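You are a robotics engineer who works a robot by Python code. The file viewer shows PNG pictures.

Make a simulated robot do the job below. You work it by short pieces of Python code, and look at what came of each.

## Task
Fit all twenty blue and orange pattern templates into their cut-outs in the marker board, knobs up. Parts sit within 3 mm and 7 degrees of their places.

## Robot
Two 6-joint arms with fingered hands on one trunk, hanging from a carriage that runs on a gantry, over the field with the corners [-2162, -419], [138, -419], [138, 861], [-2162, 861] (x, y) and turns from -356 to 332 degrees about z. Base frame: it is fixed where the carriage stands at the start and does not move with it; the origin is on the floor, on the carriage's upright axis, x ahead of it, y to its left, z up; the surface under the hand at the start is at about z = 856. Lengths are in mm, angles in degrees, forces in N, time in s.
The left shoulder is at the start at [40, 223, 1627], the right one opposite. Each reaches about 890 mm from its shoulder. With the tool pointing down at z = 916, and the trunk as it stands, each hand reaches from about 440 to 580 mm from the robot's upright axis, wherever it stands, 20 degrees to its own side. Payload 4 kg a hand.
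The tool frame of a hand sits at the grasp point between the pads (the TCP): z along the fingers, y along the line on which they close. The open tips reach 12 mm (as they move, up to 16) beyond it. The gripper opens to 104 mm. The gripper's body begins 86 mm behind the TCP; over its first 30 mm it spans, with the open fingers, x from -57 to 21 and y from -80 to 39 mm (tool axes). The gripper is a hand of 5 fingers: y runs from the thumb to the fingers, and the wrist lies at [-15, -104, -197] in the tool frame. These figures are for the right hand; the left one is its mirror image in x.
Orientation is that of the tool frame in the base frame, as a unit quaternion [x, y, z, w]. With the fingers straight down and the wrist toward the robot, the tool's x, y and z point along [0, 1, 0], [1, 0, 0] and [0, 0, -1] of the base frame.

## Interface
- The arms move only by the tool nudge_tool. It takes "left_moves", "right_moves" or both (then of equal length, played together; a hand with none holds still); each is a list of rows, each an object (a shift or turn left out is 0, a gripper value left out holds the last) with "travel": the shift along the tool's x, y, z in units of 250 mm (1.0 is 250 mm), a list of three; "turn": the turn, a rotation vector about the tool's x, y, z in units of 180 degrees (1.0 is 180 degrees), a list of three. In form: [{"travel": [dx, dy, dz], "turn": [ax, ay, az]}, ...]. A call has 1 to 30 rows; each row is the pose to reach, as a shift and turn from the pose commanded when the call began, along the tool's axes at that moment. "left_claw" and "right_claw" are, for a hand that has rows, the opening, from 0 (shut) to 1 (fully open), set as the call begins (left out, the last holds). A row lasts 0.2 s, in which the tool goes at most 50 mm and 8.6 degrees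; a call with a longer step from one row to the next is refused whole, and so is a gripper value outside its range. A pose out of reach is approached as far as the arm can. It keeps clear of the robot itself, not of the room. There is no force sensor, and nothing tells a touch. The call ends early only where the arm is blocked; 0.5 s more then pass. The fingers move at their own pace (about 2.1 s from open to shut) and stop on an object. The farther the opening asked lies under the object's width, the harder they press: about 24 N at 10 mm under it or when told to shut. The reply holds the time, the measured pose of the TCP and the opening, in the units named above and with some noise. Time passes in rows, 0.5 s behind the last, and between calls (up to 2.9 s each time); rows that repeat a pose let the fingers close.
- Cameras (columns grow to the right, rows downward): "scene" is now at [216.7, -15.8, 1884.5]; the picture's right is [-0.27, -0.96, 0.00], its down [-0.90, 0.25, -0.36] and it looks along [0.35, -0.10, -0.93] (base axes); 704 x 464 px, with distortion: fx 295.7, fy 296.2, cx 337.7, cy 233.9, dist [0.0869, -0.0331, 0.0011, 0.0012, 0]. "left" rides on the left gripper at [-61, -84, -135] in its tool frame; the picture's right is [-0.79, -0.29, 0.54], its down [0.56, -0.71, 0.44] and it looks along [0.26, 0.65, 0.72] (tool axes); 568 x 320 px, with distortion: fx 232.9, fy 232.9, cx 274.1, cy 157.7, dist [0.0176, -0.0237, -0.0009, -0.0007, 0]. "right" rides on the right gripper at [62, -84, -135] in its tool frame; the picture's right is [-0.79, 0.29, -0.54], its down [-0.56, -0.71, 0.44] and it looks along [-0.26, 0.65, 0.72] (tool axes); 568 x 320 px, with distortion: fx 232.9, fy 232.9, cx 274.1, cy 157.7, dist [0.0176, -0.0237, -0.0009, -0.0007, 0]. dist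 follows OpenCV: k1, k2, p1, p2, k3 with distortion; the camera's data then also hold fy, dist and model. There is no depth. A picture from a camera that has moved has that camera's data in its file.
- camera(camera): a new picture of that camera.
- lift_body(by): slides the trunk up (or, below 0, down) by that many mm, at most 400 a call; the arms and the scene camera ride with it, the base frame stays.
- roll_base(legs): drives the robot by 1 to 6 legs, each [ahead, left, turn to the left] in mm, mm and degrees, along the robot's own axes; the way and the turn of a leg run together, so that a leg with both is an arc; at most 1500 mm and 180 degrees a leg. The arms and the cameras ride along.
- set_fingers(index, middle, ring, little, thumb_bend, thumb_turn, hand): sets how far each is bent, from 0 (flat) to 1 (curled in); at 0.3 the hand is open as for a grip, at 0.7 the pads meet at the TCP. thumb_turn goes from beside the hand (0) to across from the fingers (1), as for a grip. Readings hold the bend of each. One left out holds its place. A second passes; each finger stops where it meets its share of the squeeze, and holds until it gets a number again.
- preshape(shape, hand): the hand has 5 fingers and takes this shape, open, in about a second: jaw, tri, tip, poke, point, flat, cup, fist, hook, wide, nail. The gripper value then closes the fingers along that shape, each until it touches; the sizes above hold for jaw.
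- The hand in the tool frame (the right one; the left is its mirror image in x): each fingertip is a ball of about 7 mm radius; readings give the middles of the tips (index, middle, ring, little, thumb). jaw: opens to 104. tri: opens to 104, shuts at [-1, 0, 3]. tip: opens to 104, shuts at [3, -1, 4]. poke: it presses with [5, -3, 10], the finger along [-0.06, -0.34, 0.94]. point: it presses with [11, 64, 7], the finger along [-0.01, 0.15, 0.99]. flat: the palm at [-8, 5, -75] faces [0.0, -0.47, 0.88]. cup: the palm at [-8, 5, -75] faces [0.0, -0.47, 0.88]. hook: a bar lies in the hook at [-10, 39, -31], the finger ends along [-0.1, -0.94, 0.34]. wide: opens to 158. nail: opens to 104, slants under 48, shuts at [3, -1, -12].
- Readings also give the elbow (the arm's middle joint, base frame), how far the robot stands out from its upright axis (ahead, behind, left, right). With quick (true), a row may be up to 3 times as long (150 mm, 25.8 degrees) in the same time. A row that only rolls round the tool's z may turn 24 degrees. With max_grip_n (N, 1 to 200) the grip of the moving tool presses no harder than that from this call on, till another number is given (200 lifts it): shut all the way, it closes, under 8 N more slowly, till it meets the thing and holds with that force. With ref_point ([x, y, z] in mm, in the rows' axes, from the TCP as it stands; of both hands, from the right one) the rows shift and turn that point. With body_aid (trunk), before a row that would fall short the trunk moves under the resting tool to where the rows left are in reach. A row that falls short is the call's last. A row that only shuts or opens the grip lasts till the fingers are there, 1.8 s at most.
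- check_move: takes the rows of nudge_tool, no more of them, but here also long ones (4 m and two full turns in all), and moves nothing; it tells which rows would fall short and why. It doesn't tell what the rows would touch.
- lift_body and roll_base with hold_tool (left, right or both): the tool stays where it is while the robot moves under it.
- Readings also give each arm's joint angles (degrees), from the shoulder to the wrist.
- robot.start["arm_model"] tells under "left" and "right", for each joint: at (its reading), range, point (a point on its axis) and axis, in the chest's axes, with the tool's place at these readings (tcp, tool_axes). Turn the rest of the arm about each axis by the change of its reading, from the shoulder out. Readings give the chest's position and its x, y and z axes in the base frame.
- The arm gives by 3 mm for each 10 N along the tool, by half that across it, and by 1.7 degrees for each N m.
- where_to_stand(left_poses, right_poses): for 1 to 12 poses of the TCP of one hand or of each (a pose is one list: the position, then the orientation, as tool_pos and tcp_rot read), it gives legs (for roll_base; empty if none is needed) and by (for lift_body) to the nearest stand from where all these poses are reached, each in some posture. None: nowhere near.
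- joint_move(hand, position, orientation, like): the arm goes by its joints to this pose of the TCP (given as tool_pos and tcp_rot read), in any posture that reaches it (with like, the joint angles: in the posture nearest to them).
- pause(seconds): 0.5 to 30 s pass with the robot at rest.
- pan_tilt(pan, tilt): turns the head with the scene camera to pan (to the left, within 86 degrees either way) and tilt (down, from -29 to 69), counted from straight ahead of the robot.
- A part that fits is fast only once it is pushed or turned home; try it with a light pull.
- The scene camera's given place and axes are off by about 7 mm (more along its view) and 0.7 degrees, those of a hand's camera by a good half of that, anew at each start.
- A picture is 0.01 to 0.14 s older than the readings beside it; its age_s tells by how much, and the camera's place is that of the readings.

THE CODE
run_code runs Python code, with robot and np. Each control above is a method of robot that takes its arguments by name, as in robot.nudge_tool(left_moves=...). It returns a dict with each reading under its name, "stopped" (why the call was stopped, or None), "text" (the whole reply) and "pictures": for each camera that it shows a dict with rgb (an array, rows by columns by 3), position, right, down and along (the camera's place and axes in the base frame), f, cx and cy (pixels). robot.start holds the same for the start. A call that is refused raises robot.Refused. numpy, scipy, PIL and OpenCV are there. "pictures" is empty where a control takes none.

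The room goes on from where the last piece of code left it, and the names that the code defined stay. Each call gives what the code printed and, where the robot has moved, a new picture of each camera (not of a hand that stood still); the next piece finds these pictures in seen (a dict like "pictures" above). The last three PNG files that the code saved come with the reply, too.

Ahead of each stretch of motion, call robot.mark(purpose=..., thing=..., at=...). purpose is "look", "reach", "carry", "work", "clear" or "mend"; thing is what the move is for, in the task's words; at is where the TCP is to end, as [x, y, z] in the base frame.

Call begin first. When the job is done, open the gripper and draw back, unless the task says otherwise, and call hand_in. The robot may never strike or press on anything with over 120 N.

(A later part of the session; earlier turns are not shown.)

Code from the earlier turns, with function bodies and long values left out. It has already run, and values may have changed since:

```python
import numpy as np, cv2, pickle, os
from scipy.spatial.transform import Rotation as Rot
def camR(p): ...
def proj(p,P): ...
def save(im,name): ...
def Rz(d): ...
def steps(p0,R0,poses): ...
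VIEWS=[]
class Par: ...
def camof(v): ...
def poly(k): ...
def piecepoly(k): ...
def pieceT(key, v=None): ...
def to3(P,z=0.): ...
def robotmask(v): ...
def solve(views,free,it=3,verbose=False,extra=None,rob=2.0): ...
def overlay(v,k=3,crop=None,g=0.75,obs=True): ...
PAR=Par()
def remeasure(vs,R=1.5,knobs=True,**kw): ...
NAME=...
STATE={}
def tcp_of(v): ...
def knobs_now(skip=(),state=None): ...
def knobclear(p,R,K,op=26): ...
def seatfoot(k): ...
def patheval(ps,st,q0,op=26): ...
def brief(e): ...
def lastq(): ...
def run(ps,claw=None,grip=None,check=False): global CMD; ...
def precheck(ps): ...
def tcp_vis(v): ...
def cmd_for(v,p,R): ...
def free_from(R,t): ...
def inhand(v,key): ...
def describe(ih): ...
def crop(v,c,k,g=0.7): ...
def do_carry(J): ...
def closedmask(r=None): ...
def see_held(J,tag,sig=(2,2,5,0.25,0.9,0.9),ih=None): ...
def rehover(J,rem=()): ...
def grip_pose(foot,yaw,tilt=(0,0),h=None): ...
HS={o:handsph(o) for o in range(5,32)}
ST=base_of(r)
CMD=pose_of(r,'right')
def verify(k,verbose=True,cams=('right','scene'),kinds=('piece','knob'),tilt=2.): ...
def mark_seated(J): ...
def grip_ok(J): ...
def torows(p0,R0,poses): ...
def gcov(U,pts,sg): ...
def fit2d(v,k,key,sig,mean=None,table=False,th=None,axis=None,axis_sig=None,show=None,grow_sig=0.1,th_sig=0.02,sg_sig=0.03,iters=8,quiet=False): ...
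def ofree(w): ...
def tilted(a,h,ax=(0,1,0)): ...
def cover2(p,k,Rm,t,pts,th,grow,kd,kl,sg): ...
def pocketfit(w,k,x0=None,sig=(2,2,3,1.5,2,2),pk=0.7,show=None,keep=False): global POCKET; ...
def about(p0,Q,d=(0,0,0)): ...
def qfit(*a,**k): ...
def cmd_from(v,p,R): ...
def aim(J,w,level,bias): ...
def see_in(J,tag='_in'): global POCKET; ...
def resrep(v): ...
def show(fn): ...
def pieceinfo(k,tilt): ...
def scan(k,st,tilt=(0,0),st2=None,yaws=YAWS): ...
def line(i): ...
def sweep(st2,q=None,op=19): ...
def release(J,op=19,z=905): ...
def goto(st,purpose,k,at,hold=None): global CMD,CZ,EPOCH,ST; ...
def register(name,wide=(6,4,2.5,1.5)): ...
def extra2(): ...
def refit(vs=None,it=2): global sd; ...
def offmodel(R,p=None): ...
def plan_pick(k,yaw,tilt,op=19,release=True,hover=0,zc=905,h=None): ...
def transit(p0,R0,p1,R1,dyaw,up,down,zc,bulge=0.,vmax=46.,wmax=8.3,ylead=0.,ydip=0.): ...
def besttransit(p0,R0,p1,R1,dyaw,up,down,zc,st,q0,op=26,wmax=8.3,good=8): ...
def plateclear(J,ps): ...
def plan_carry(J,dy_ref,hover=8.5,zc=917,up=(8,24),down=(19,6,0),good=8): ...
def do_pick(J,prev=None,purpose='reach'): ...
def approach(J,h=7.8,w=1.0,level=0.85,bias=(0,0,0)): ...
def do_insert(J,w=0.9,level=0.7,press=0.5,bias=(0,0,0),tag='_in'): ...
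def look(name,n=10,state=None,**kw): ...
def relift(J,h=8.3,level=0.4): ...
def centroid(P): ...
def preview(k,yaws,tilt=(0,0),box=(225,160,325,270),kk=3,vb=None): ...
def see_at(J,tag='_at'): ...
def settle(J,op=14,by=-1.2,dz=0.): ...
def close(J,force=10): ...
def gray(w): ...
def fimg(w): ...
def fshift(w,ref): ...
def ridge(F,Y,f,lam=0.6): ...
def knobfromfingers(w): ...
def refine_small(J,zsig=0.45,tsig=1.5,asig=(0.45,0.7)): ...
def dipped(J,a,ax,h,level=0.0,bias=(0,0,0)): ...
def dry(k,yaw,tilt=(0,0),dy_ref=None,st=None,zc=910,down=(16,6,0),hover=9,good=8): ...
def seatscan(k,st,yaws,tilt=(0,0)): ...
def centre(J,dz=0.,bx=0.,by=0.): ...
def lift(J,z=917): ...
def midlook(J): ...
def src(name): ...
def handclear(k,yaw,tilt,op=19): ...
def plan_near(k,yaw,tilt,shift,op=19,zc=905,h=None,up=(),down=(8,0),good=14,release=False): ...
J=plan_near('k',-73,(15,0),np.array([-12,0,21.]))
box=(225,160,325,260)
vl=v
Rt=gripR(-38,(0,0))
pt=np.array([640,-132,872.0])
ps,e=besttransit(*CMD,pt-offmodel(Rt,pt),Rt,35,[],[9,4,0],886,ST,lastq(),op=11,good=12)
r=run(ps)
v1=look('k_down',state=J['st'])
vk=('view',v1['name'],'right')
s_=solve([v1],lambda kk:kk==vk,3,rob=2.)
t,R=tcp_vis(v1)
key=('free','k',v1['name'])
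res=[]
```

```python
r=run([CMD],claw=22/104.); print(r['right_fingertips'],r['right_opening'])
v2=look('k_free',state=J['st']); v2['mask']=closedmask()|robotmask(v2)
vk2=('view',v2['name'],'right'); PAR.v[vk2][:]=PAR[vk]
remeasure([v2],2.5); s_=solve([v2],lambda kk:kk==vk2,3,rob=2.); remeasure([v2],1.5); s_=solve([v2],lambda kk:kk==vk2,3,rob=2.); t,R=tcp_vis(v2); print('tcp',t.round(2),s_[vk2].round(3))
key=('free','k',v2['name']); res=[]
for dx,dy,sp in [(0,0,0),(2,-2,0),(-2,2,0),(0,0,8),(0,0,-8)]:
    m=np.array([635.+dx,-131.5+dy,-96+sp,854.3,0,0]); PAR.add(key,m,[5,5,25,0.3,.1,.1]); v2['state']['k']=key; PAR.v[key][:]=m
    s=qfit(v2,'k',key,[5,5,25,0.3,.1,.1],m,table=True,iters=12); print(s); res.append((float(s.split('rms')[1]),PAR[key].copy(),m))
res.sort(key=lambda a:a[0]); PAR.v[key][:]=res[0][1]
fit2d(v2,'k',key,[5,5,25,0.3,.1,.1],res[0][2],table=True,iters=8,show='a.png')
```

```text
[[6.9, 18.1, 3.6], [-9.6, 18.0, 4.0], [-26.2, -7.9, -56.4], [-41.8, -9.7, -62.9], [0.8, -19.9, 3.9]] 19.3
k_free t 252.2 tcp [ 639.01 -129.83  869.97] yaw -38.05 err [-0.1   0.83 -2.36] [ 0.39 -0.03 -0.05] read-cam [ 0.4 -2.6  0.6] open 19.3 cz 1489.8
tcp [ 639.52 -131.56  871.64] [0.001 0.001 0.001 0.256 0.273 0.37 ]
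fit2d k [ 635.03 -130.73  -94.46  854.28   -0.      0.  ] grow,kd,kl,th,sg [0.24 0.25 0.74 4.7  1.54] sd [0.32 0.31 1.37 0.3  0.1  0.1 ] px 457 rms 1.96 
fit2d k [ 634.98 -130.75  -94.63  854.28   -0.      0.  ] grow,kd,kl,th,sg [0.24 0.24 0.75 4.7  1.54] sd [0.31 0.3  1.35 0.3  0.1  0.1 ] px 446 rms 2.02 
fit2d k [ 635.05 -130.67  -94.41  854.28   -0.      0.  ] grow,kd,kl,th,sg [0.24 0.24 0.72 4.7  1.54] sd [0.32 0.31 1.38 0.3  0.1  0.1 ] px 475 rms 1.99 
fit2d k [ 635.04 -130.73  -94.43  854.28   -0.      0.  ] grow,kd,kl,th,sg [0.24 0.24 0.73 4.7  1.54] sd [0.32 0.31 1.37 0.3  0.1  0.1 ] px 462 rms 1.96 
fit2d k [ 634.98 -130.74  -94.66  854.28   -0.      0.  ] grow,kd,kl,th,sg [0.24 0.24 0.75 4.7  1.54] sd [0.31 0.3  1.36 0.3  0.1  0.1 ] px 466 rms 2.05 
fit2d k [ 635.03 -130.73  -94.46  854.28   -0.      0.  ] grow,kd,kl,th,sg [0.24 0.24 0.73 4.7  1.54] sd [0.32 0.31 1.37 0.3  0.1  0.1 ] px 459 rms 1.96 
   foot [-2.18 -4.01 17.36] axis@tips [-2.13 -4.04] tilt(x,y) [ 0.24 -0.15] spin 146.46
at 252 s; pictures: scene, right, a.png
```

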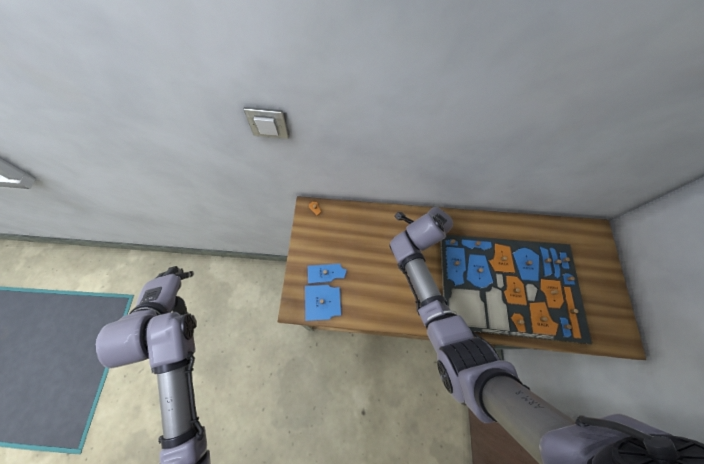

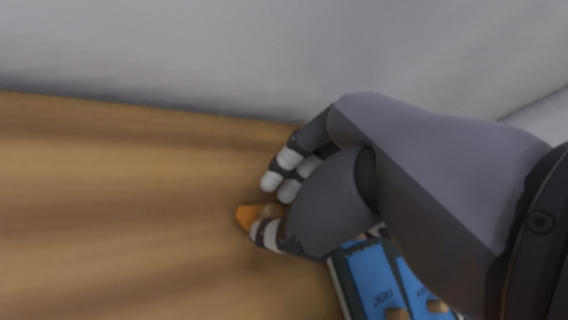

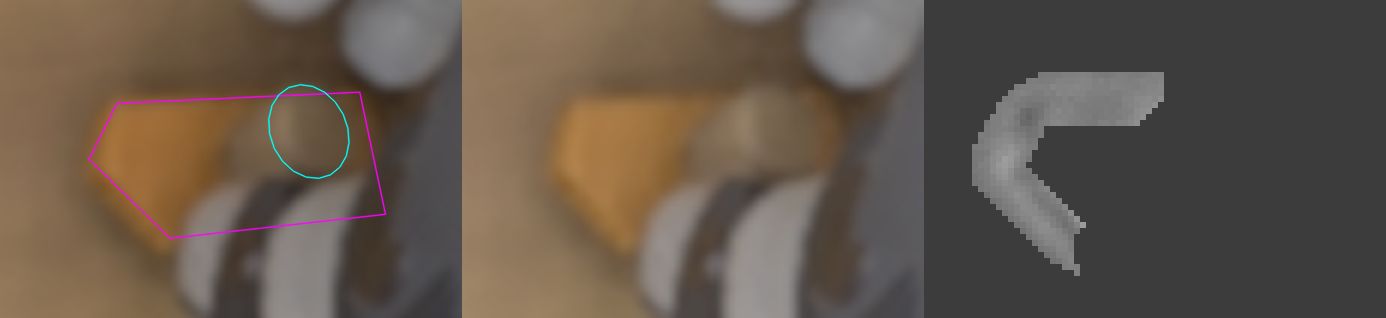

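```python
x=PAR[key].copy(); nk=('table','k',1); PAR.add(nk,x[:3].copy(),[1.,1.,3.]); STATE['k']=nk; v2['state']['k']=nk
print(pieceT(nk)[1])
J.update(yaw=-38,tilt=(0,0),h=None,op=19,v=v2); J['foot']=pieceT(nk)[1]; J['pg'],J['Rg']=grip_pose(J['foot'],-38,(0,0))
pc,Rc=cmd_for(v2,J['pg']+J['Rg']@[0.4,0.1,0]+[0,0,0.3],J['Rg']); print((pc-CMD[0]).round(2))
run([(np.r_[pc[:2],CMD[0][2]-0.8],CMD[1]),(pc,CMD[1])],claw=17/104.)
v=see_at(J,'_at3')
```

```text
[ 635.02834945 -130.73132878  854.29312594]
[-2.88  2.74 -2.75]
k_at3 t 253.0 tcp [ 636.47 -128.62  868.  ] yaw -38.01 err [ 0.23 -0.7  -1.58] [ 0.3   0.02 -0.01] read-cam [1.  0.1 0.3] open 14.7 cz 1489.8
fit2d k [ 635.07 -131.28  -93.72  854.24   -0.      0.  ] grow,kd,kl,th,sg [0.25 0.24 0.83 4.7  1.54] sd [0.3  0.33 1.12 0.3  0.1  0.1 ] px 406 rms 1.98 
(40, 0.19) map moved [-0.16 -0.51 -0.2 ] fit-map [ 0.2  -0.04  0.95 -0.01] hand off by (tool) [ 0.96 -0.18  0.23] vis-cmd [ 0.51 -0.83 -1.26]
at 253 s; pictures: scene, right, b.png
```

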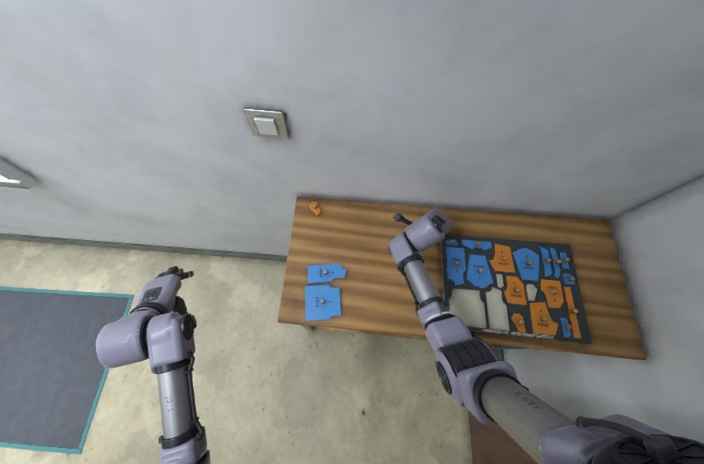

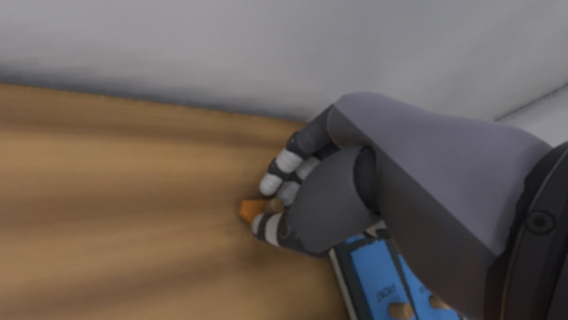

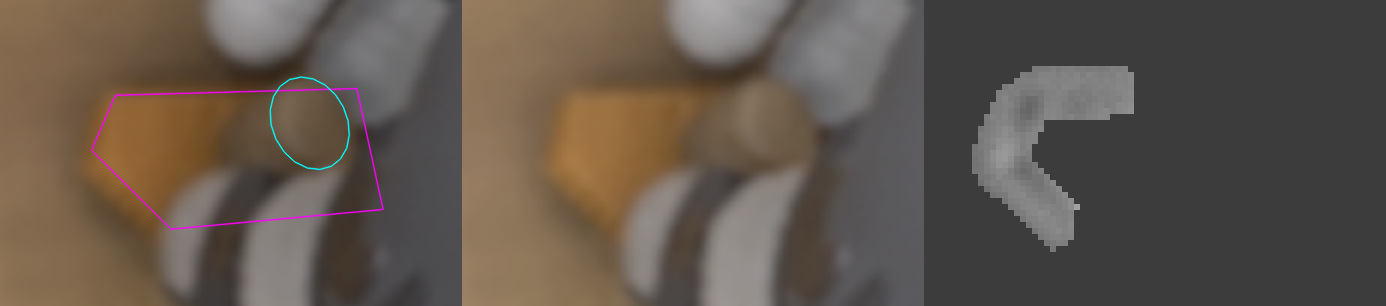

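```python
v=close(J); grip_ok(J); print(knobfromfingers(v))
va=J['v']; save(np.hstack([crop(va,box,7,0.6),crop(v,box,7,0.6)]),'a.png')
plan_carry(J,95,hover=9,zc=912)
```

```text
tips [[5.2, 7.2, 3.8], [-10.2, 9.1, 4.6], [0.3, -10.4, 2.8]] open 2.2
k_gripx t 254.1 tcp [ 636.71 -128.78  868.35] yaw -38.01 err [ 0.48 -0.85 -1.23] [ 0.27  0.01 -0.01] read-cam [1.1 0.1 0.3] open 2.2 cz 1489.8
located (36, 0.1)
fit2d k [ 635.13 -131.47  -97.21  854.25   -0.03    0.06] grow,kd,kl,th,sg [0.26 0.25 0.82 4.7  1.55] sd [0.47 0.32 2.02 0.2  0.69 0.69] px 455 rms 3.59 
   foot [-2.94  0.04 14.27] axis@tips [-2.89  0.02] tilt(x,y) [ 0.26 -0.12] spin 149.22
   shift on closing [ 0.26 -0.23] spin -2.5 vis-cmd [ 0.67 -1.28 -1.05]
[-3.2498719   0.53064836]
k dyaw 97.2 to yaw 59 {'score': 11.7, 'm': 13.7, 'w': 40.3, 'dq': 20.3, 'n': 18, 'b': (0, 0)} knobs at seat 10.5 plate 16.8
at 254 s; pictures: scene, right, b.png, a.png
```

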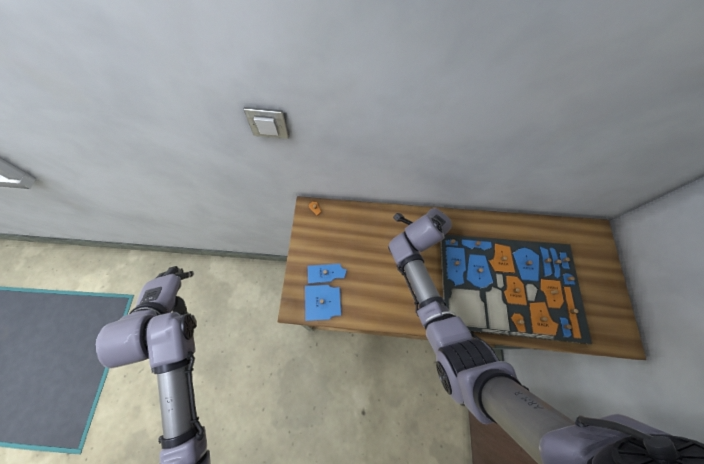

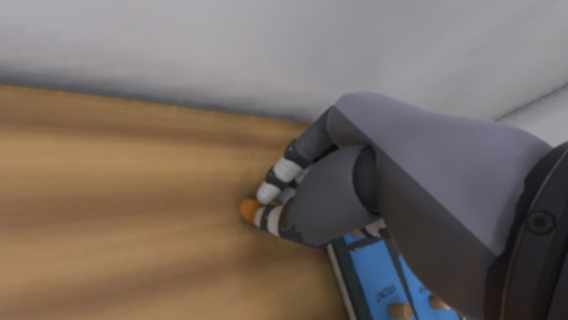

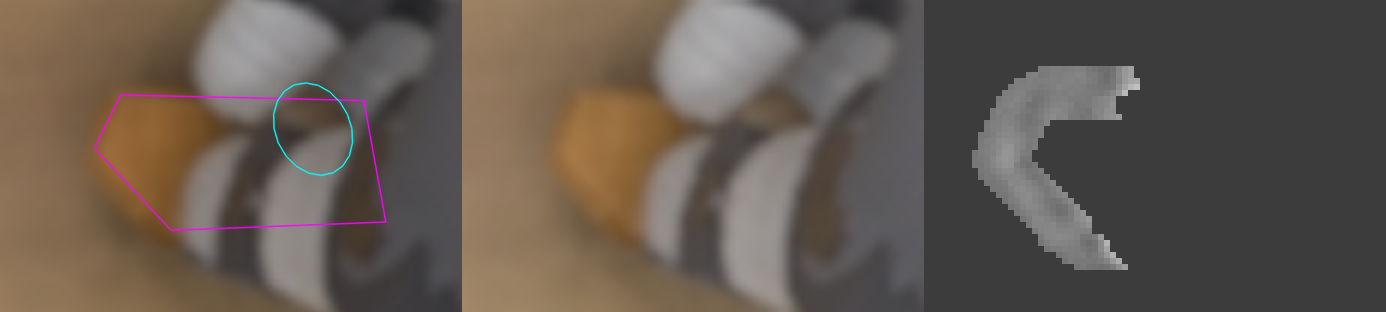

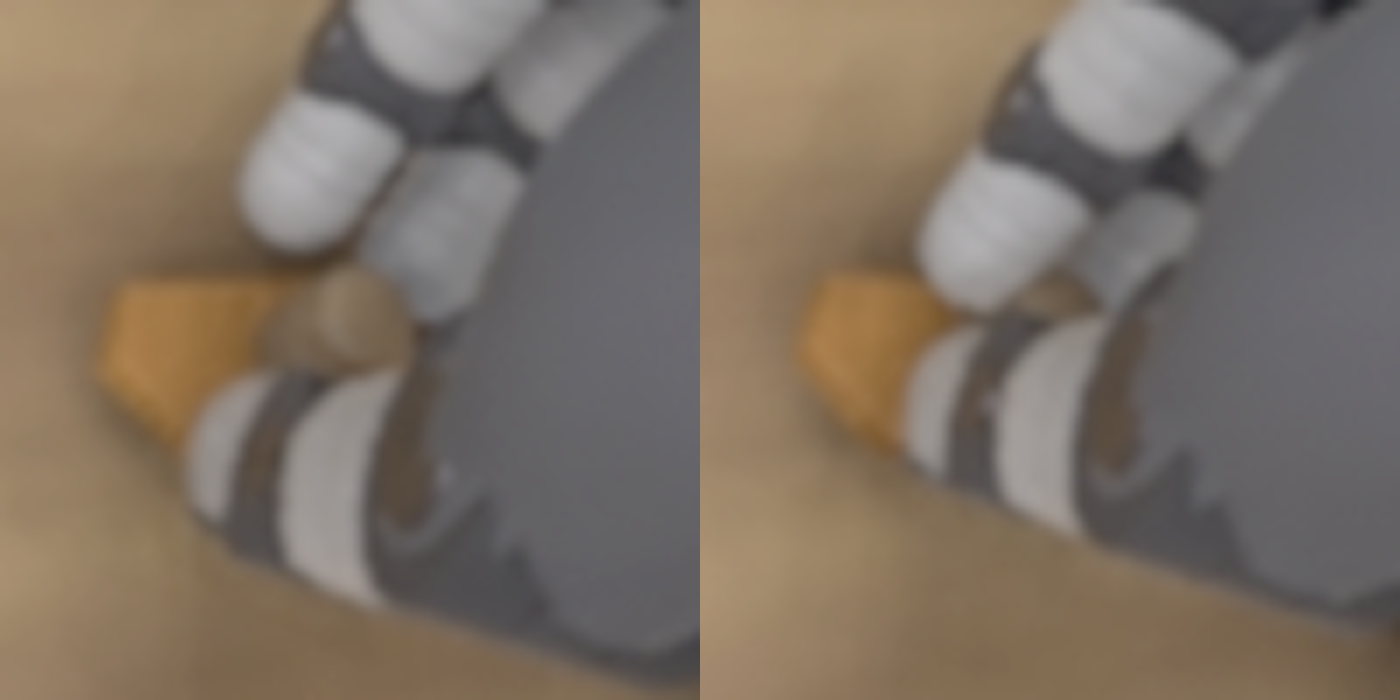

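```python
v=do_carry(J); rehover(J); refine_small(J)
save(overlay(v,3,(100,60,400,320)),'a.png')
```

```text
tips [[6.3, 5.6, 4.1], [-9.9, 9.7, 5.2], [0.1, -8.5, 3.1]]
k_hov t 258.2 tcp [ 491.86 -350.04  882.15] yaw 58.96 err [-1.65  1.81 -2.52] [-0.03  0.16 -0.25] read-cam [ 0.6 -1.   1.5] open 1.1 cz 1489.8
located (520, 0.18)
fit2d k [ 494.21 -352.14   -5.57  869.21    0.03    0.01] grow,kd,kl,th,sg [0.37 0.45 0.86 4.7  1.56] sd [0.26 0.36 1.46 0.25 0.89 0.88] px 480 rms 2.40 
   foot [-3.38 -0.58 14.24] axis@tips [-3.37 -0.6 ] tilt(x,y) [ 0.03 -0.11] spin 154.54
   was foot [-2.94  0.04 14.27] axis@tips [-2.89  0.02] tilt(x,y) [ 0.26 -0.12] spin 149.22
   off seat: xy [-1.43  0.06] spin -5.57 height 8.80 tilt [0. 0.] | vis-cmd [-1.87  1.96 -1.23]
   off seat: xy [-1.42  0.05] spin -5.57 height 8.80 tilt [0. 0.] mad 0.14 zs-zb [1.68223928]
fit2d k [ 494.7  -351.6    -3.87  868.74   -0.9     1.4 ] grow,kd,kl,th,sg [0.39 0.5  0.92 4.7  1.55] sd [0.3  0.34 1.49 0.41 1.33 1.37] px 473 rms 2.35 
   foot [-3.52  0.13 14.7 ] axis@tips [-3.64  0.39] tilt(x,y) [-0.68  1.41] spin 152.85
   fingers say [-4.22  2.03] | off seat: xy [-0.93  0.59] spin -3.87 height 8.34 tilt [-0.9  1.4]
at 258 s; pictures: scene, right, b.png, a.png
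```

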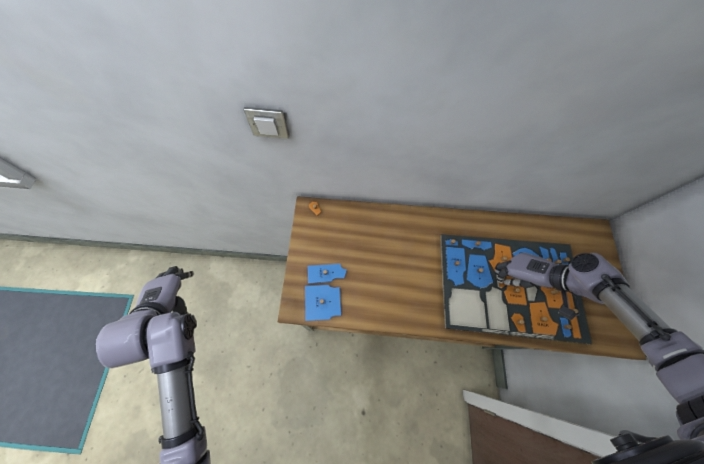

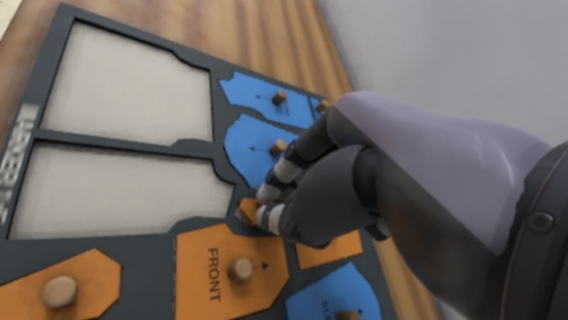

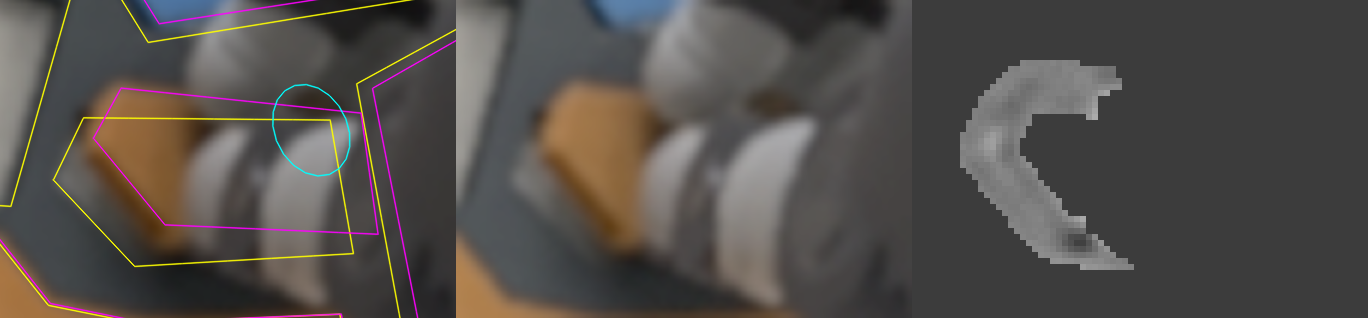

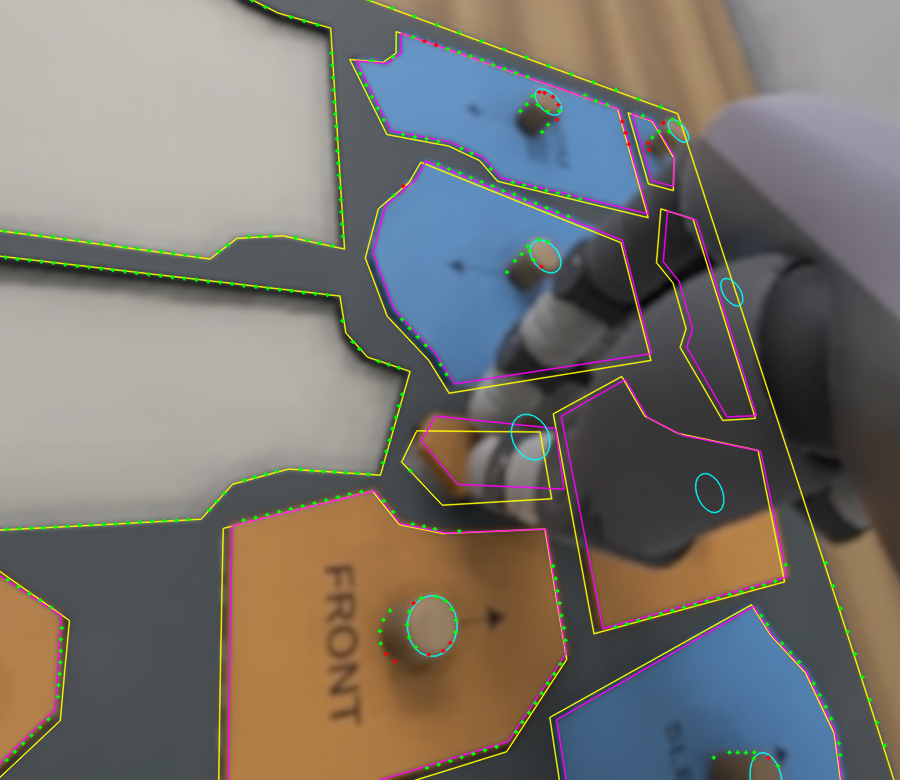

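```python
vg=J['vg']; v=J['v']; key=J['key']; b2=(232,180,302,240)
save(np.hstack([crop(vg,b2,10,0.55),crop(v,b2,10,0.5)]),'a.png')
x0=PAR[key].copy(); t,R=tcp_vis(v); m0=free_from(R@J['ih0'][1],t+R@J['ih0'][0]); m=x0.copy(); m[3:]=m0[3:]
for tsig,zsig,ax,asig in [(8,0.8,np.array([-4.2,2.0]),np.array([0.45,0.7])),(8,0.8,np.array([-3.6,1.0]),np.array([0.8,1.0])),(8,0.8,None,None),(3,0.6,np.array([-4.2,2.0]),np.array([0.45,0.7])),(0.5,0.3,None,None)]:
    PAR.v[key][:]=x0; fit2d(v,'k',key,[3,3,8,zsig,tsig,tsig],m,axis=ax,axis_sig=asig,iters=10); x=PAR[key]
    Rm,f=pieceT(key); P=to3(piecepoly('k')); W=(P-[0,0,4.7])@Rm.T+f; print('   bottom corners off',((W[:,:2]-(piecepoly('k')+seatfoot('k')[:2])).round(1)).tolist(),'z',(W[:,2]-PAR['zb'][0]).round(1))
PAR.v[key][:]=x0
for w in VIEWS:
    if w['name'].endswith(('_hov','_gripx')) and 'cmd' in w and w['name'][0] in w['state'] and w['state'][w['name'][0]][0]=='free':
        f,Rm=inhand(w,w['state'][w['name'][0]]); z=Rm[:,2]; 
        try: print(w['name'],'fingers',knobfromfingers(w).round(1),describe((f,Rm)))
        except Exception as ex: pass
```

```text
fit2d k [ 493.18 -351.72    0.02  868.88   -5.29   14.6 ] grow,kd,kl,th,sg [0.38 0.5  0.92 4.7  1.55] sd [0.64 0.34 1.97 0.52 2.15 3.17] px 466 rms 2.12 
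   foot [-2.28 -0.76 14.56] axis@tips [-4.11  1.5 ] tilt(x,y) [-9.66 11.92] spin 149.63
   bottom corners off [[-3.1, 0.2], [-2.9, 0.3], [-3.1, 0.2], [-4.2, -0.1], [-4.4, -0.2]] z [ 9.5 11.1  9.8  1.5  0. ]
fit2d k [ 493.21 -351.97   -1.29  869.44   -4.54   11.91] grow,kd,kl,th,sg [0.36 0.49 0.91 4.7  1.55] sd [0.62 0.38 2.09 0.65 2.68 3.39] px 472 rms 2.17 
   foot [-2.43 -0.96 14.  ] axis@tips [-3.82  0.81] tilt(x,y) [-7.77  9.92] spin 150.76
   bottom corners off [[-2.9, 0.4], [-2.9, 0.5], [-3.2, 0.3], [-3.9, -0.7], [-3.7, -0.8]] z [ 9.2 10.6  9.6  2.9  1.5]
fit2d k [ 493.7  -352.57   -4.98  869.47    3.28    3.74] grow,kd,kl,th,sg [0.37 0.45 0.9  4.7  1.55] sd [0.58 0.42 2.06 0.77 4.28 3.95] px 481 rms 2.24 
   foot [-3.16 -1.22 13.97] axis@tips [-4.   -1.39] tilt(x,y) [-4.84 -0.96] spin 153.85
   bottom corners off [[-1.4, 1.4], [-1.9, 1.8], [-2.9, 1.1], [-3.1, -1.7], [-1.6, -1.8]] z [7.8 7.7 6.6 4.3 5.1]
fit2d k [ 494.48 -351.61   -3.3   868.63   -2.67    4.65] grow,kd,kl,th,sg [0.38 0.51 0.92 4.7  1.55] sd [0.41 0.35 1.76 0.51 2.03 2.3 ] px 475 rms 2.31 
   foot [-3.34  0.01 14.81] axis@tips [-3.82  0.88] tilt(x,y) [-2.55  4.61] spin 152.39
   bottom corners off [[-1.0, 1.4], [-1.3, 1.7], [-1.9, 1.2], [-2.1, -0.8], [-1.2, -0.8]] z [6.2 6.9 6.7 4.2 3.3]
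fit2d k [ 494.17 -352.32   -6.37  869.22   -0.04   -0.15] grow,kd,kl,th,sg [0.36 0.45 0.86 4.7  1.56] sd [0.27 0.37 1.48 0.3  0.5  0.5 ] px 481 rms 2.38 
   foot [-3.44 -0.76 14.22] axis@tips [-3.4  -0.78] tilt(x,y) [ 0.2  -0.13] spin 155.34
   bottom corners off [[-0.4, 1.8], [-1.1, 2.3], [-2.3, 1.4], [-2.5, -2.2], [-0.6, -2.3]] z [5.7 5.7 5.8 5.9 5.8]
h_hov fingers [-1.9 -0.5] foot [-2.31  0.01 16.77] axis@tips [-2.32  0.09] tilt(x,y) [-0.04  0.36] spin -2.93
i_hov fingers [-2.8  2. ] foot [-4.33  1.14 16.47] axis@tips [-3.85  2.37] tilt(x,y) [2.18 5.6 ] spin 64.00
n_hov fingers [-1.6 -1.5] foot [-0.97 -1.53 16.54] axis@tips [-1.52 -0.96] tilt(x,y) [-2.5   2.59] spin 51.40
b_hov fingers [-2.1 -0.4] foot [-2.1  -0.73 13.62] axis@tips [-1.9  -0.92] tilt(x,y) [ 1.2  -1.16] spin -13.17
d_hov fingers [-2.7  0. ] foot [-2.3  -0.68 13.58] axis@tips [-2.59 -0.28] tilt(x,y) [-1.72  2.37] spin -12.76
l_hov fingers [-2.5  0.6] foot [-2.92  0.71 13.27] axis@tips [-2.83  0.98] tilt(x,y) [0.54 1.62] spin -15.06
g_hov fingers [-2.8 -0.7] foot [-2.85 -1.01 13.31] axis@tips [-2.87 -1.03] tilt(x,y) [-0.11 -0.15] spin 52.72
o_hov fingers [-1.7  0.6] foot [-1.81  1.07 13.21] axis@tips [-1.78  1.23] tilt(x,y) [0.19 0.97] spin 29.38
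s_hov fingers [-1.4 -0.4] foot [-1.4   0.08 13.12] axis@tips [-1.47  0.11] tilt(x,y) [-0.46  0.18] spin -12.37
e_hov fingers [-3.5  3. ] foot [-3.6   2.84 13.29] axis@tips [-3.49  3.15] tilt(x,y) [0.66 1.92] spin 11.49
f_hov fingers [-2.8  0. ] foot [-2.85 -0.15 12.88] axis@tips [-2.92  0.21] tilt(x,y) [-0.44  2.32] spin 41.60
e_gripx fingers [-1.3  0.7] foot [-1.3   0.94 14.15] axis@tips [-1.33  1.17] tilt(x,y) [-0.17  1.31] spin 18.69
c_hov fingers [-1.5  1.3] foot [-1.45  0.93 13.92] axis@tips [-1.72  0.99] tilt(x,y) [-1.6   0.37] spin 53.36
a_hov fingers [-3.4  1.8] foot [-4.24  1.38 14.71] axis@tips [-3.94  1.44] tilt(x,y) [1.61 0.3 ] spin 83.57
j_hov fingers [-3.3 -1.2] foot [-2.62 -1.49 13.78] axis@tips [-2.62 -1.5 ] tilt(x,y) [-0.05 -0.05] spin 24.11
s_gripx fingers [-2.8 -0. ] foot [-2.82  0.14 14.74] axis@tips [-2.74  0.32] tilt(x,y) [0.44 0.96] spin -3.03
t_hov fingers [-2.2  0.2] foot [-2.11 -0.02 13.99] axis@tips [-2.16  0.15] tilt(x,y) [-0.27  0.95] spin 21.76
r_hov fingers [-2.7  0. ] foot [-2.9  -0.39 15.03] axis@tips [-2.78 -0.46] tilt(x,y) [ 0.61 -0.38] spin -133.28
k_gripx fingers [-3.2  0.5] foot [-2.94  0.04 14.27] axis@tips [-2.89  0.02] tilt(x,y) [ 0.26 -0.12] spin 149.22
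k_hov fingers [-4.2  2. ] foot [-3.52  0.13 14.7 ] axis@tips [-3.64  0.39] tilt(x,y) [-0.68  1.41] spin 152.85
at 258 s; pictures: a.png
```

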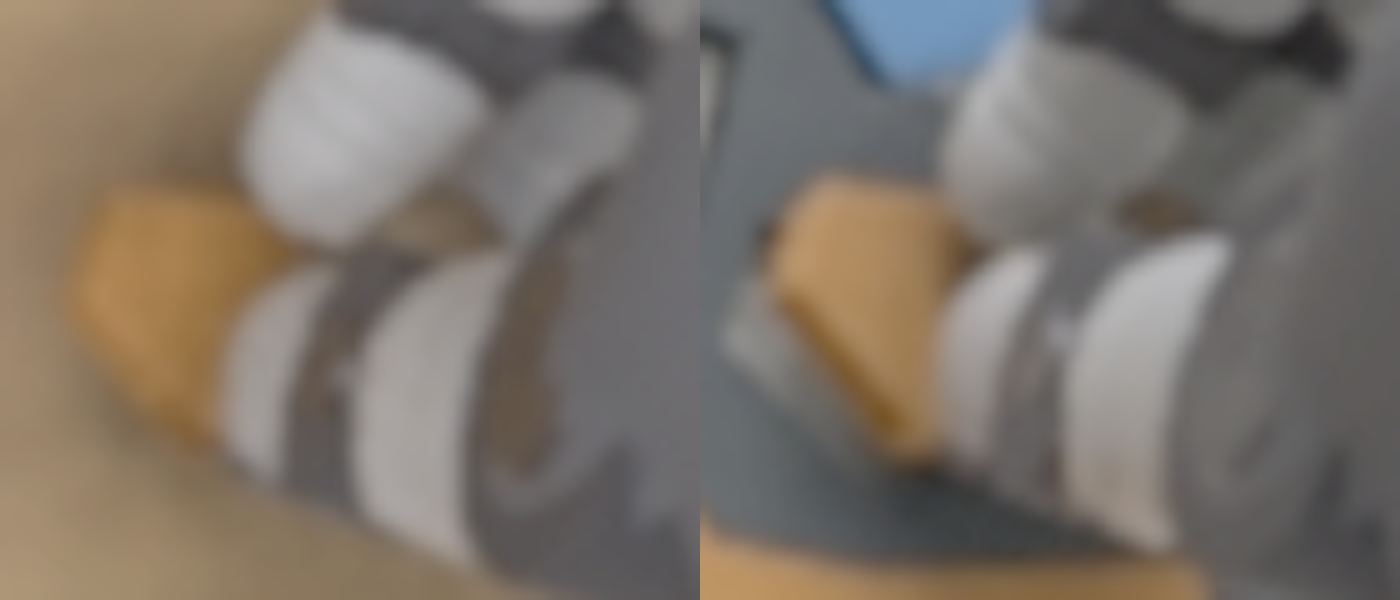

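```python
byname={w['name']:w for w in VIEWS}
for nm in ['k_at','k_at2','k_free','k_at3','k_gripx']:
    w=byname[nm]; kk=('free','k',nm); xs=PAR[kk].copy(); old=w['state'].get('k'); 
    print(nm,qfit(w,'k',kk,[3,3,8,0.8,8,8],xs,table=True,iters=10)); print('     was',xs.round(2),describe(inhand(w,kk))); PAR.v[kk][:]=xs
def rect(w,Rm,f,sc=12,ext=(30,16),gam=0.7):
    xs=(np.arange(2*ext[0]*sc)+.5)/sc-ext[0]; ys=ext[1]-(np.arange(2*ext[1]*sc)+.5)/sc; X,Y=np.meshgrid(xs,ys); W=np.stack([X,Y,0*X],-1).reshape(-1,3)@Rm.T+f
    u=proj(camof(w),W).reshape(X.shape+(2,)).astype(np.float32); im=cv2.remap(np.asarray(w['rgb'],np.float32),u[...,0],u[...,1],cv2.INTER_CUBIC)
    return np.ascontiguousarray((255*(np.clip(im,0,255)/255)**gam).astype(np.uint8))
def drawp(im,P,sc=12,ext=(30,16),col=(255,0,255)):
    u=np.stack([(P[:,0]+ext[0])*sc-.5,(ext[1]-P[:,1])*sc-.5],1); cv2.polylines(im,[(u*16).astype(np.int32)],True,col,1,cv2.LINE_AA,4); return im
sf=seatfoot('k'); cand=[]
for w in VIEWS:
    if w.get('cam')!='right' or 'mask' not in w or w['name']=='k_hov': continue
    c=camof(w); u=proj(c,np.array([sf+[a,b,-1.7] for a in (-22,0,20) for b in (-9,9)]))
    if np.isfinite(u).all() and (u>2).all() and (u[:,0]<565).all() and (u[:,1]<317).all() and not w['mask'][u[:,1].astype(int),u[:,0].astype(int)].any():
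        d=sf-c['position']; cand.append((np.linalg.norm(d)/abs(d[2]/np.linalg.norm(d))**.5,w['name']))
cand.sort(); print(cand[:8])
ims=[drawp(rect(byname[n],np.eye(3),np.r_[sf[:2],PAR['zb'][0]]),poly('k')-sf[:2],col=(255,255,0)) for _,n in cand[:4]]
ims+=[drawp(rect(byname[n],*pieceT(('free','k',n))),piecepoly('k')) for n in ('k_at','k_at3')]
save(np.vstack([np.hstack(ims[i:i+2]) for i in (0,2,4)]),'a.png')
```

```text
k_at fit2d k [ 698.14  -95.33 -132.41  854.61   -3.42   -7.36] grow,kd,kl,th,sg [0.36 0.25 0.85 4.7  1.54] sd [0.29 0.47 1.39 0.78 5.43 3.14] px 629 rms 2.41 
     was [ 698.07  -95.95 -134.27  854.35   -0.     -0.  ] foot [ 0.86  2.46 37.65] axis@tips [ 6.22 -0.63] tilt(x,y) [ 9.01 -5.18] spin 148.50
k_at2 fit2d k [ 698.97  -95.93 -130.27  854.25    2.19   -2.93] grow,kd,kl,th,sg [0.26 0.24 0.84 4.7  1.55] sd [0.45 0.63 2.04 0.79 6.   3.34] px 392 rms 1.85 
     was [ 698.18  -95.9  -134.18  854.3     0.     -0.  ] foot [-4.86 -1.91 15.72] axis@tips [-2.53 -1.72] tilt(x,y) [11.26  0.9 ] spin 146.81
k_free fit2d k [ 634.88 -131.03  -95.24  854.23   -2.31   -0.92] grow,kd,kl,th,sg [0.26 0.24 0.74 4.7  1.54] sd [0.38 0.6  1.64 0.79 4.23 5.09] px 462 rms 1.85 
     was [ 635.03 -130.73  -94.46  854.28   -0.      0.  ] foot [-2.58 -3.91 17.35] axis@tips [-2.23 -4.45] tilt(x,y) [ 1.49 -2.3 ] spin 147.25
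k_at3 fit2d k [ 635.52 -131.44  -92.5   854.22    2.53    7.21] grow,kd,kl,th,sg [0.27 0.23 0.86 4.7  1.54] sd [0.46 0.76 2.26 0.79 5.13 4.53] px 404 rms 1.95 
     was [ 635.07 -131.28  -93.72  854.24   -0.      0.  ] foot [-2.94  0.71 14.07] axis@tips [-2.47  1.96] tilt(x,y) [2.65 7.06] spin 144.65
k_gripx fit2d k [ 635.04 -131.61  -98.07  854.21    0.37    2.72] grow,kd,kl,th,sg [0.27 0.25 0.83 4.7  1.55] sd [0.54 0.69 2.46 0.78 4.99 4.91] px 449 rms 3.53 
     was [ 635.15 -131.48  -97.21  854.23   -0.03    0.06] foot [-3.11  0.03 14.29] axis@tips [-2.83  0.43] tilt(x,y) [1.59 2.22] spin 150.08
[(np.float64(169.35849587451244), 'l_in'), (np.float64(174.03915087381182), 'l_hov'), (np.float64(205.50837606580072), 'n_mid'), (np.float64(240.06054566556227), 'e_hov'), (np.float64(242.73973687053294), 'e_in'), (np.float64(244.70704413557718), 'e_hov2'), (np.float64(443.7033416667142), 'a_at'), (np.float64(445.3183875963174), 'a_grip')]
at 258 s; pictures: a.png
```

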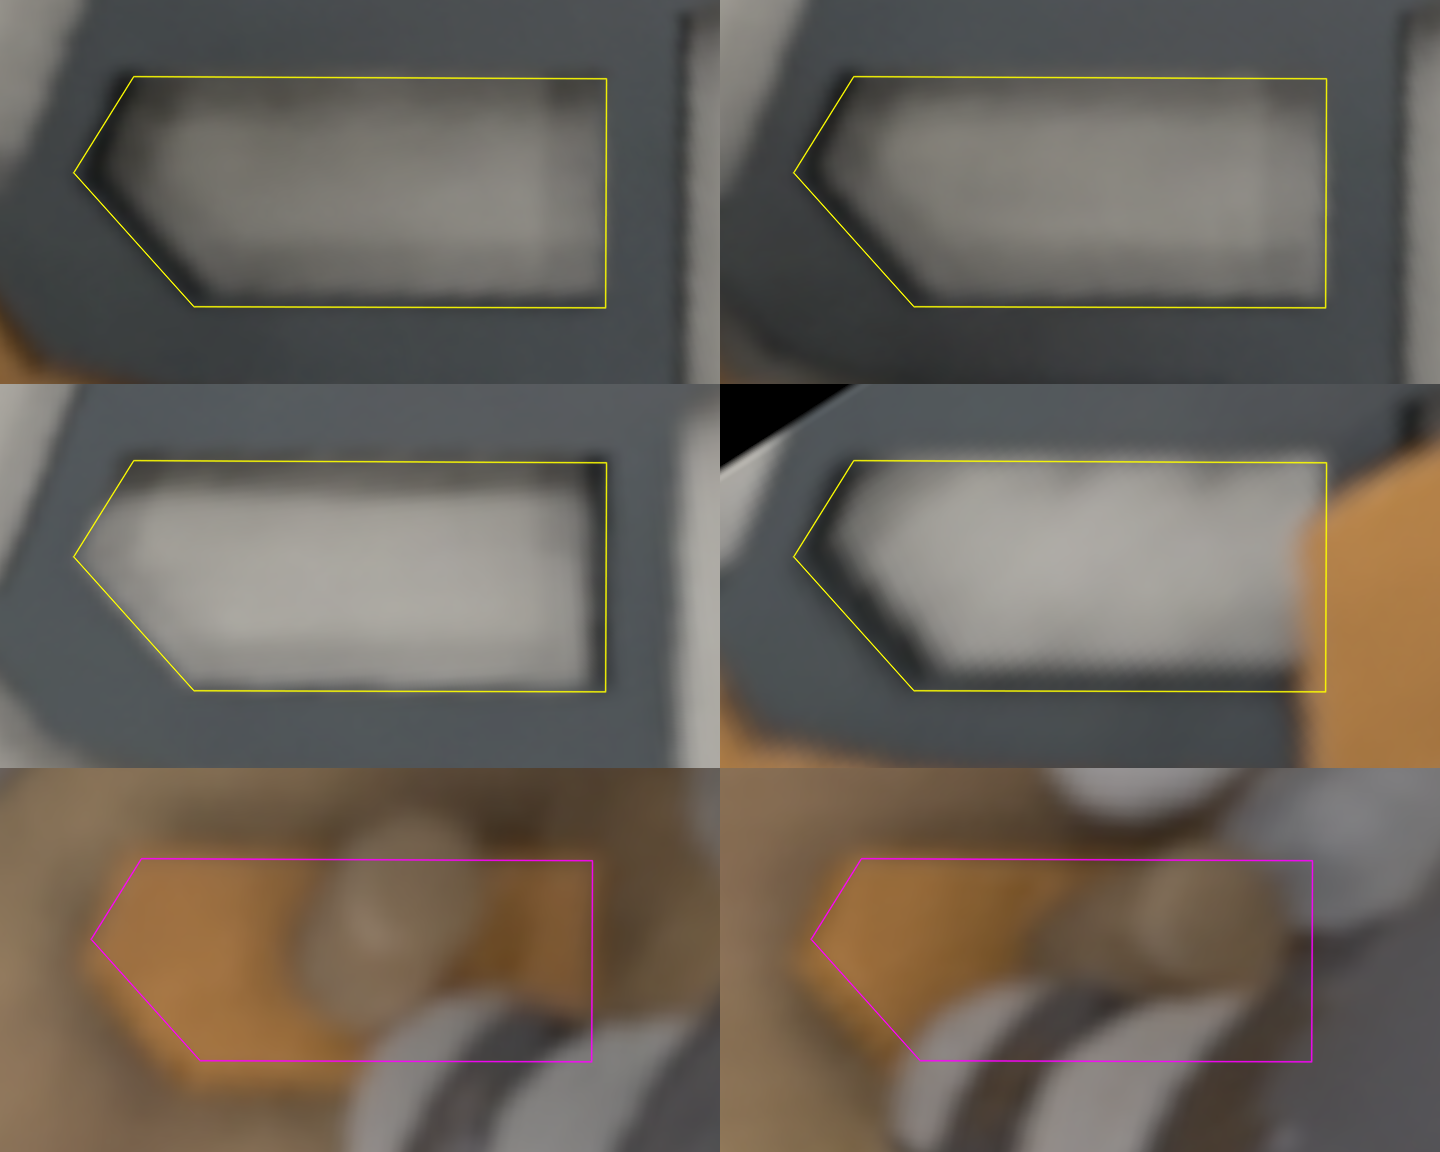

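```python
v=J['v']; key=J['key']; PAR.v[key][:]=x0
fit2d(v,'k',key,[3,3,8,0.8,3.5,3.5],m,axis=np.array([-4.0,1.7]),axis_sig=np.array([0.5,0.7]),iters=10,show='b.png'); J['ih']=inhand(v,key); xm=PAR[key].copy()
def place(J,dip,tipz,bx,by,roll=0.,spin=0.,ih=None,v=None,tip=None):
    # hand pose that puts the plate dipped (its -x end low), the tip's lower edge tipz over the board top
    k=J['k']; f,Rm=ih or J['ih']; Rp=Rot.from_rotvec(np.radians([roll,-dip,0])).as_matrix()@Rz(spin); P=piecepoly(k); tp=P[np.argmin(P[:,0])] if tip is None else tip
    w=np.r_[seatfoot(k)[:2]+tp+[bx,by],PAR['zb'][0]+tipz]; foot=w-Rp@np.r_[tp,-4.7]; Rt=Rp@Rm.T; pt=foot-Rt@f
    return cmd_from(v or J['v'],pt,Rt),pt,Rt
floor=PAR['zs'][0]-4.7-PAR['zb'][0]; print('floor',floor)
K=knobs_now(('k',)); seq=[(6,4.5,1.5,-0.3),(11,2.2,2.5,-0.5),(11,0.3,2.5,-0.5),(11,-1.6,2.0,-0.4),(8,-2.0,0.3,-0.1),(5,-2.4,-0.3,0),(2,-2.8,-0.3,0),(0,floor-0.3,-0.2,0)]
ps=[]
for a in seq:
    (pc,Rc),pt,Rt=place(J,*a); ps.append((pc,Rc)); H=HS[11]; X=pt+H[:,:3]@Rt.T
    print(a,(pc-CMD[0]).round(1),np.degrees(Rot.from_matrix(Rc@CMD[1].T).as_rotvec()).round(1),'knobs %.1f'%knobclear(pt,Rt,K,11),'lowest hand %.1f'%((X[:,2]-H[:,3]).min()-PAR['zb'][0]))
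print(steps(*CMD,ps).round(1)); print(brief(patheval(ps,ST,lastq(),11))); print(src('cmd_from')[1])
```

```text
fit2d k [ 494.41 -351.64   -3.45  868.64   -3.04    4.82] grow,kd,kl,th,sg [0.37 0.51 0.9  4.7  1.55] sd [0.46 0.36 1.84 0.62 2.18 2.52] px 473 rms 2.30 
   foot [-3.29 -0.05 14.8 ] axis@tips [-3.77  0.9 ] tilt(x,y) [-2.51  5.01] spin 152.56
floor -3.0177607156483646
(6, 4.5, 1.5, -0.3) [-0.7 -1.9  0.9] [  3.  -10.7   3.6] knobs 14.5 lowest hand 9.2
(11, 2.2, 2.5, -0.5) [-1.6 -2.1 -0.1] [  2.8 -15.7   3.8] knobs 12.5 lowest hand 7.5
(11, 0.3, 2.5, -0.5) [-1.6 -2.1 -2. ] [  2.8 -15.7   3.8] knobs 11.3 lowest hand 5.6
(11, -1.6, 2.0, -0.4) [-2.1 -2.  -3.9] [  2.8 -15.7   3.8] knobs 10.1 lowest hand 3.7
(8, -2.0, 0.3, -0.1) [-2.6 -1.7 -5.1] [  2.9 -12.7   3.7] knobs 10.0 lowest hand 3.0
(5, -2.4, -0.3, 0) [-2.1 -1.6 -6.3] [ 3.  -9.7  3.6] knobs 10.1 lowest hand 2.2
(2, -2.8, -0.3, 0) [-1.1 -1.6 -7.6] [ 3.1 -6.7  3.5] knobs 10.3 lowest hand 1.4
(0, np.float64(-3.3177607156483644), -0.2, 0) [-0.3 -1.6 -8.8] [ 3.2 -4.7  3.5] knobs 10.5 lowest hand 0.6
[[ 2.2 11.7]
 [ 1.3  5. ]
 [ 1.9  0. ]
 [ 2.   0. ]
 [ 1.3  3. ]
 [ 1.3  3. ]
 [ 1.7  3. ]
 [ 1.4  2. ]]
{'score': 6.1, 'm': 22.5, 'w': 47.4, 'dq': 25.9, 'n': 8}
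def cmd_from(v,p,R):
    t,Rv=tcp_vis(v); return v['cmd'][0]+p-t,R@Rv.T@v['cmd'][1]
at 258 s; pictures: b.png
```

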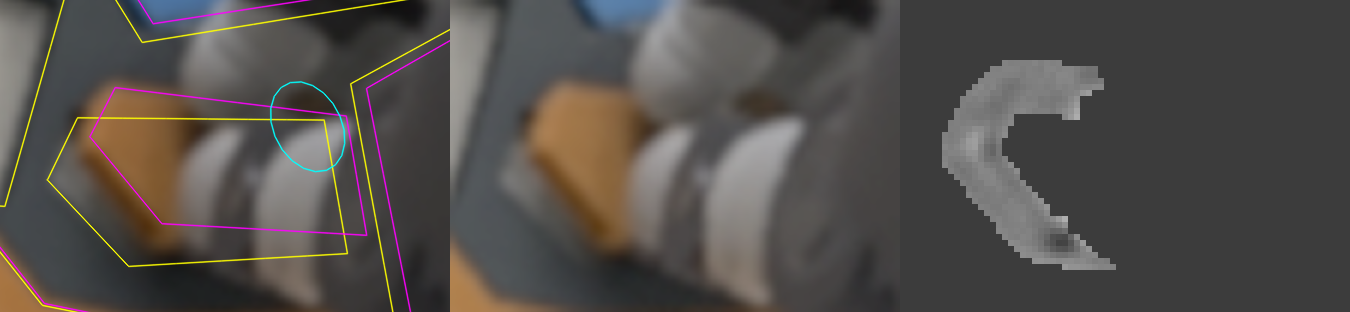

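```python
fit2d(v,'k',key,[3,3,8,0.9,2.2,2.2],m,axis=np.array([-4.0,1.7]),axis_sig=np.array([0.5,0.7]),iters=10); J['ih']=inhand(v,key)
seq=[(2,4.5,0.8,0.),(6,2.5,2.0,-0.3),(9,0.6,2.2,-0.4),(9,-1.4,2.0,-0.4)]
ps=[place(J,*a)[0] for a in seq]; print(steps(*CMD,ps).round(1),brief(patheval(ps,ST,lastq(),11))); assert steps(*CMD,ps)[:,1].max()<8.4
J['pt']=place(J,0,floor,0,0)[1]; ih_prev=J['ih']
r=run(ps); print(r['right_fingertips'])
v=see_held(J,'_dip',ih=J['ih']); rehover(J)
t,R=tcp_vis(v); key=J['key']; mm=free_from(R@ih_prev[1],t+R@ih_prev[0]); print('predicted',mm.round(2))
PAR.v[key][:]=mm; fit2d(v,'k',key,[3,3,8,0.9,2.2,2.2],mm,axis=knobfromfingers(v),axis_sig=np.array([0.5,0.7]),iters=10,show='b.png'); J['ih']=inhand(v,key)
Rm,f=pieceT(key); W=(to3(piecepoly('k'))-[0,0,4.7])@Rm.T+f; print('   bottom corners off',((W[:,:2]-(piecepoly('k')+seatfoot('k')[:2])).round(1)).tolist(),'z',(W[:,2]-PAR['zb'][0]).round(1),'fingers',knobfromfingers(v).round(1))
```

```text
fit2d k [ 494.75 -351.55   -4.1   868.34   -1.56    2.12] grow,kd,kl,th,sg [0.37 0.49 0.89 4.7  1.55] sd [0.42 0.36 1.63 0.68 1.75 1.86] px 471 rms 2.37 
   foot [-3.53  0.2  15.09] axis@tips [-3.72  0.66] tilt(x,y) [-0.96  2.34] spin 153.10
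[[1.4 6. ]
 [0.9 4. ]
 [1.4 3. ]
 [2.  0. ]] {'score': 19.4, 'm': 20.9, 'w': 50.2, 'dq': 12.6, 'n': 4}
[[6.3, 5.6, 4.1], [-10.2, 9.5, 4.2], [-27.5, -3.8, -65.5], [-43.1, -6.7, -70.5], [0.1, -8.5, 3.1]]
k_dip t 259.4 tcp [ 492.76 -352.54  880.57] yaw 64.09 err [ 0.33  1.02 -0.37] [-0.02  0.32  0.17] read-cam [ 0.  -0.3  0.1] open 1.5 cz 1489.9
located (485, 0.16)
fit2d k [ 496.3  -353.97   -3.83  866.99    1.84  -10.8 ] grow,kd,kl,th,sg [0.36 0.4  0.82 4.7  1.56] sd [0.36 0.46 1.82 0.25 0.89 0.88] px 481 rms 2.53 
   foot [-3.53 -1.03 14.22] axis@tips [-3.55 -1.06] tilt(x,y) [-0.11 -0.19] spin 157.45
   was foot [-2.94  0.04 14.27] axis@tips [-2.89  0.02] tilt(x,y) [ 0.26 -0.12] spin 149.22
   off seat: xy [ 0.65 -1.78] spin -3.83 height 6.57 tilt [  1.8 -10.8] | vis-cmd [-1.46  1.69 -0.43]
   off seat: xy [ 0.66 -1.77] spin -3.83 height 6.57 tilt [  1.8 -10.8] mad 0.13 zs-zb [1.67546878]
predicted [ 497.01 -352.83    0.4   866.25   -0.05   -8.91]
fit2d k [ 497.32 -352.97   -2.06  865.6    -1.02   -7.18] grow,kd,kl,th,sg [0.37 0.45 0.8  4.7  1.56] sd [0.56 0.44 2.11 0.65 1.78 1.93] px 481 rms 2.57 
   foot [-3.77  0.15 15.78] axis@tips [-4.2   0.97] tilt(x,y) [-2.07  3.98] spin 155.55
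   bottom corners off [[2.7, -0.2], [2.5, -0.1], [2.1, -0.4], [1.8, -1.5], [2.4, -1.5]] z [-0.2 -0.6  0.6  4.7  4.5] fingers [-4.2  2. ]
at 259 s; pictures: scene, right, b.png
```

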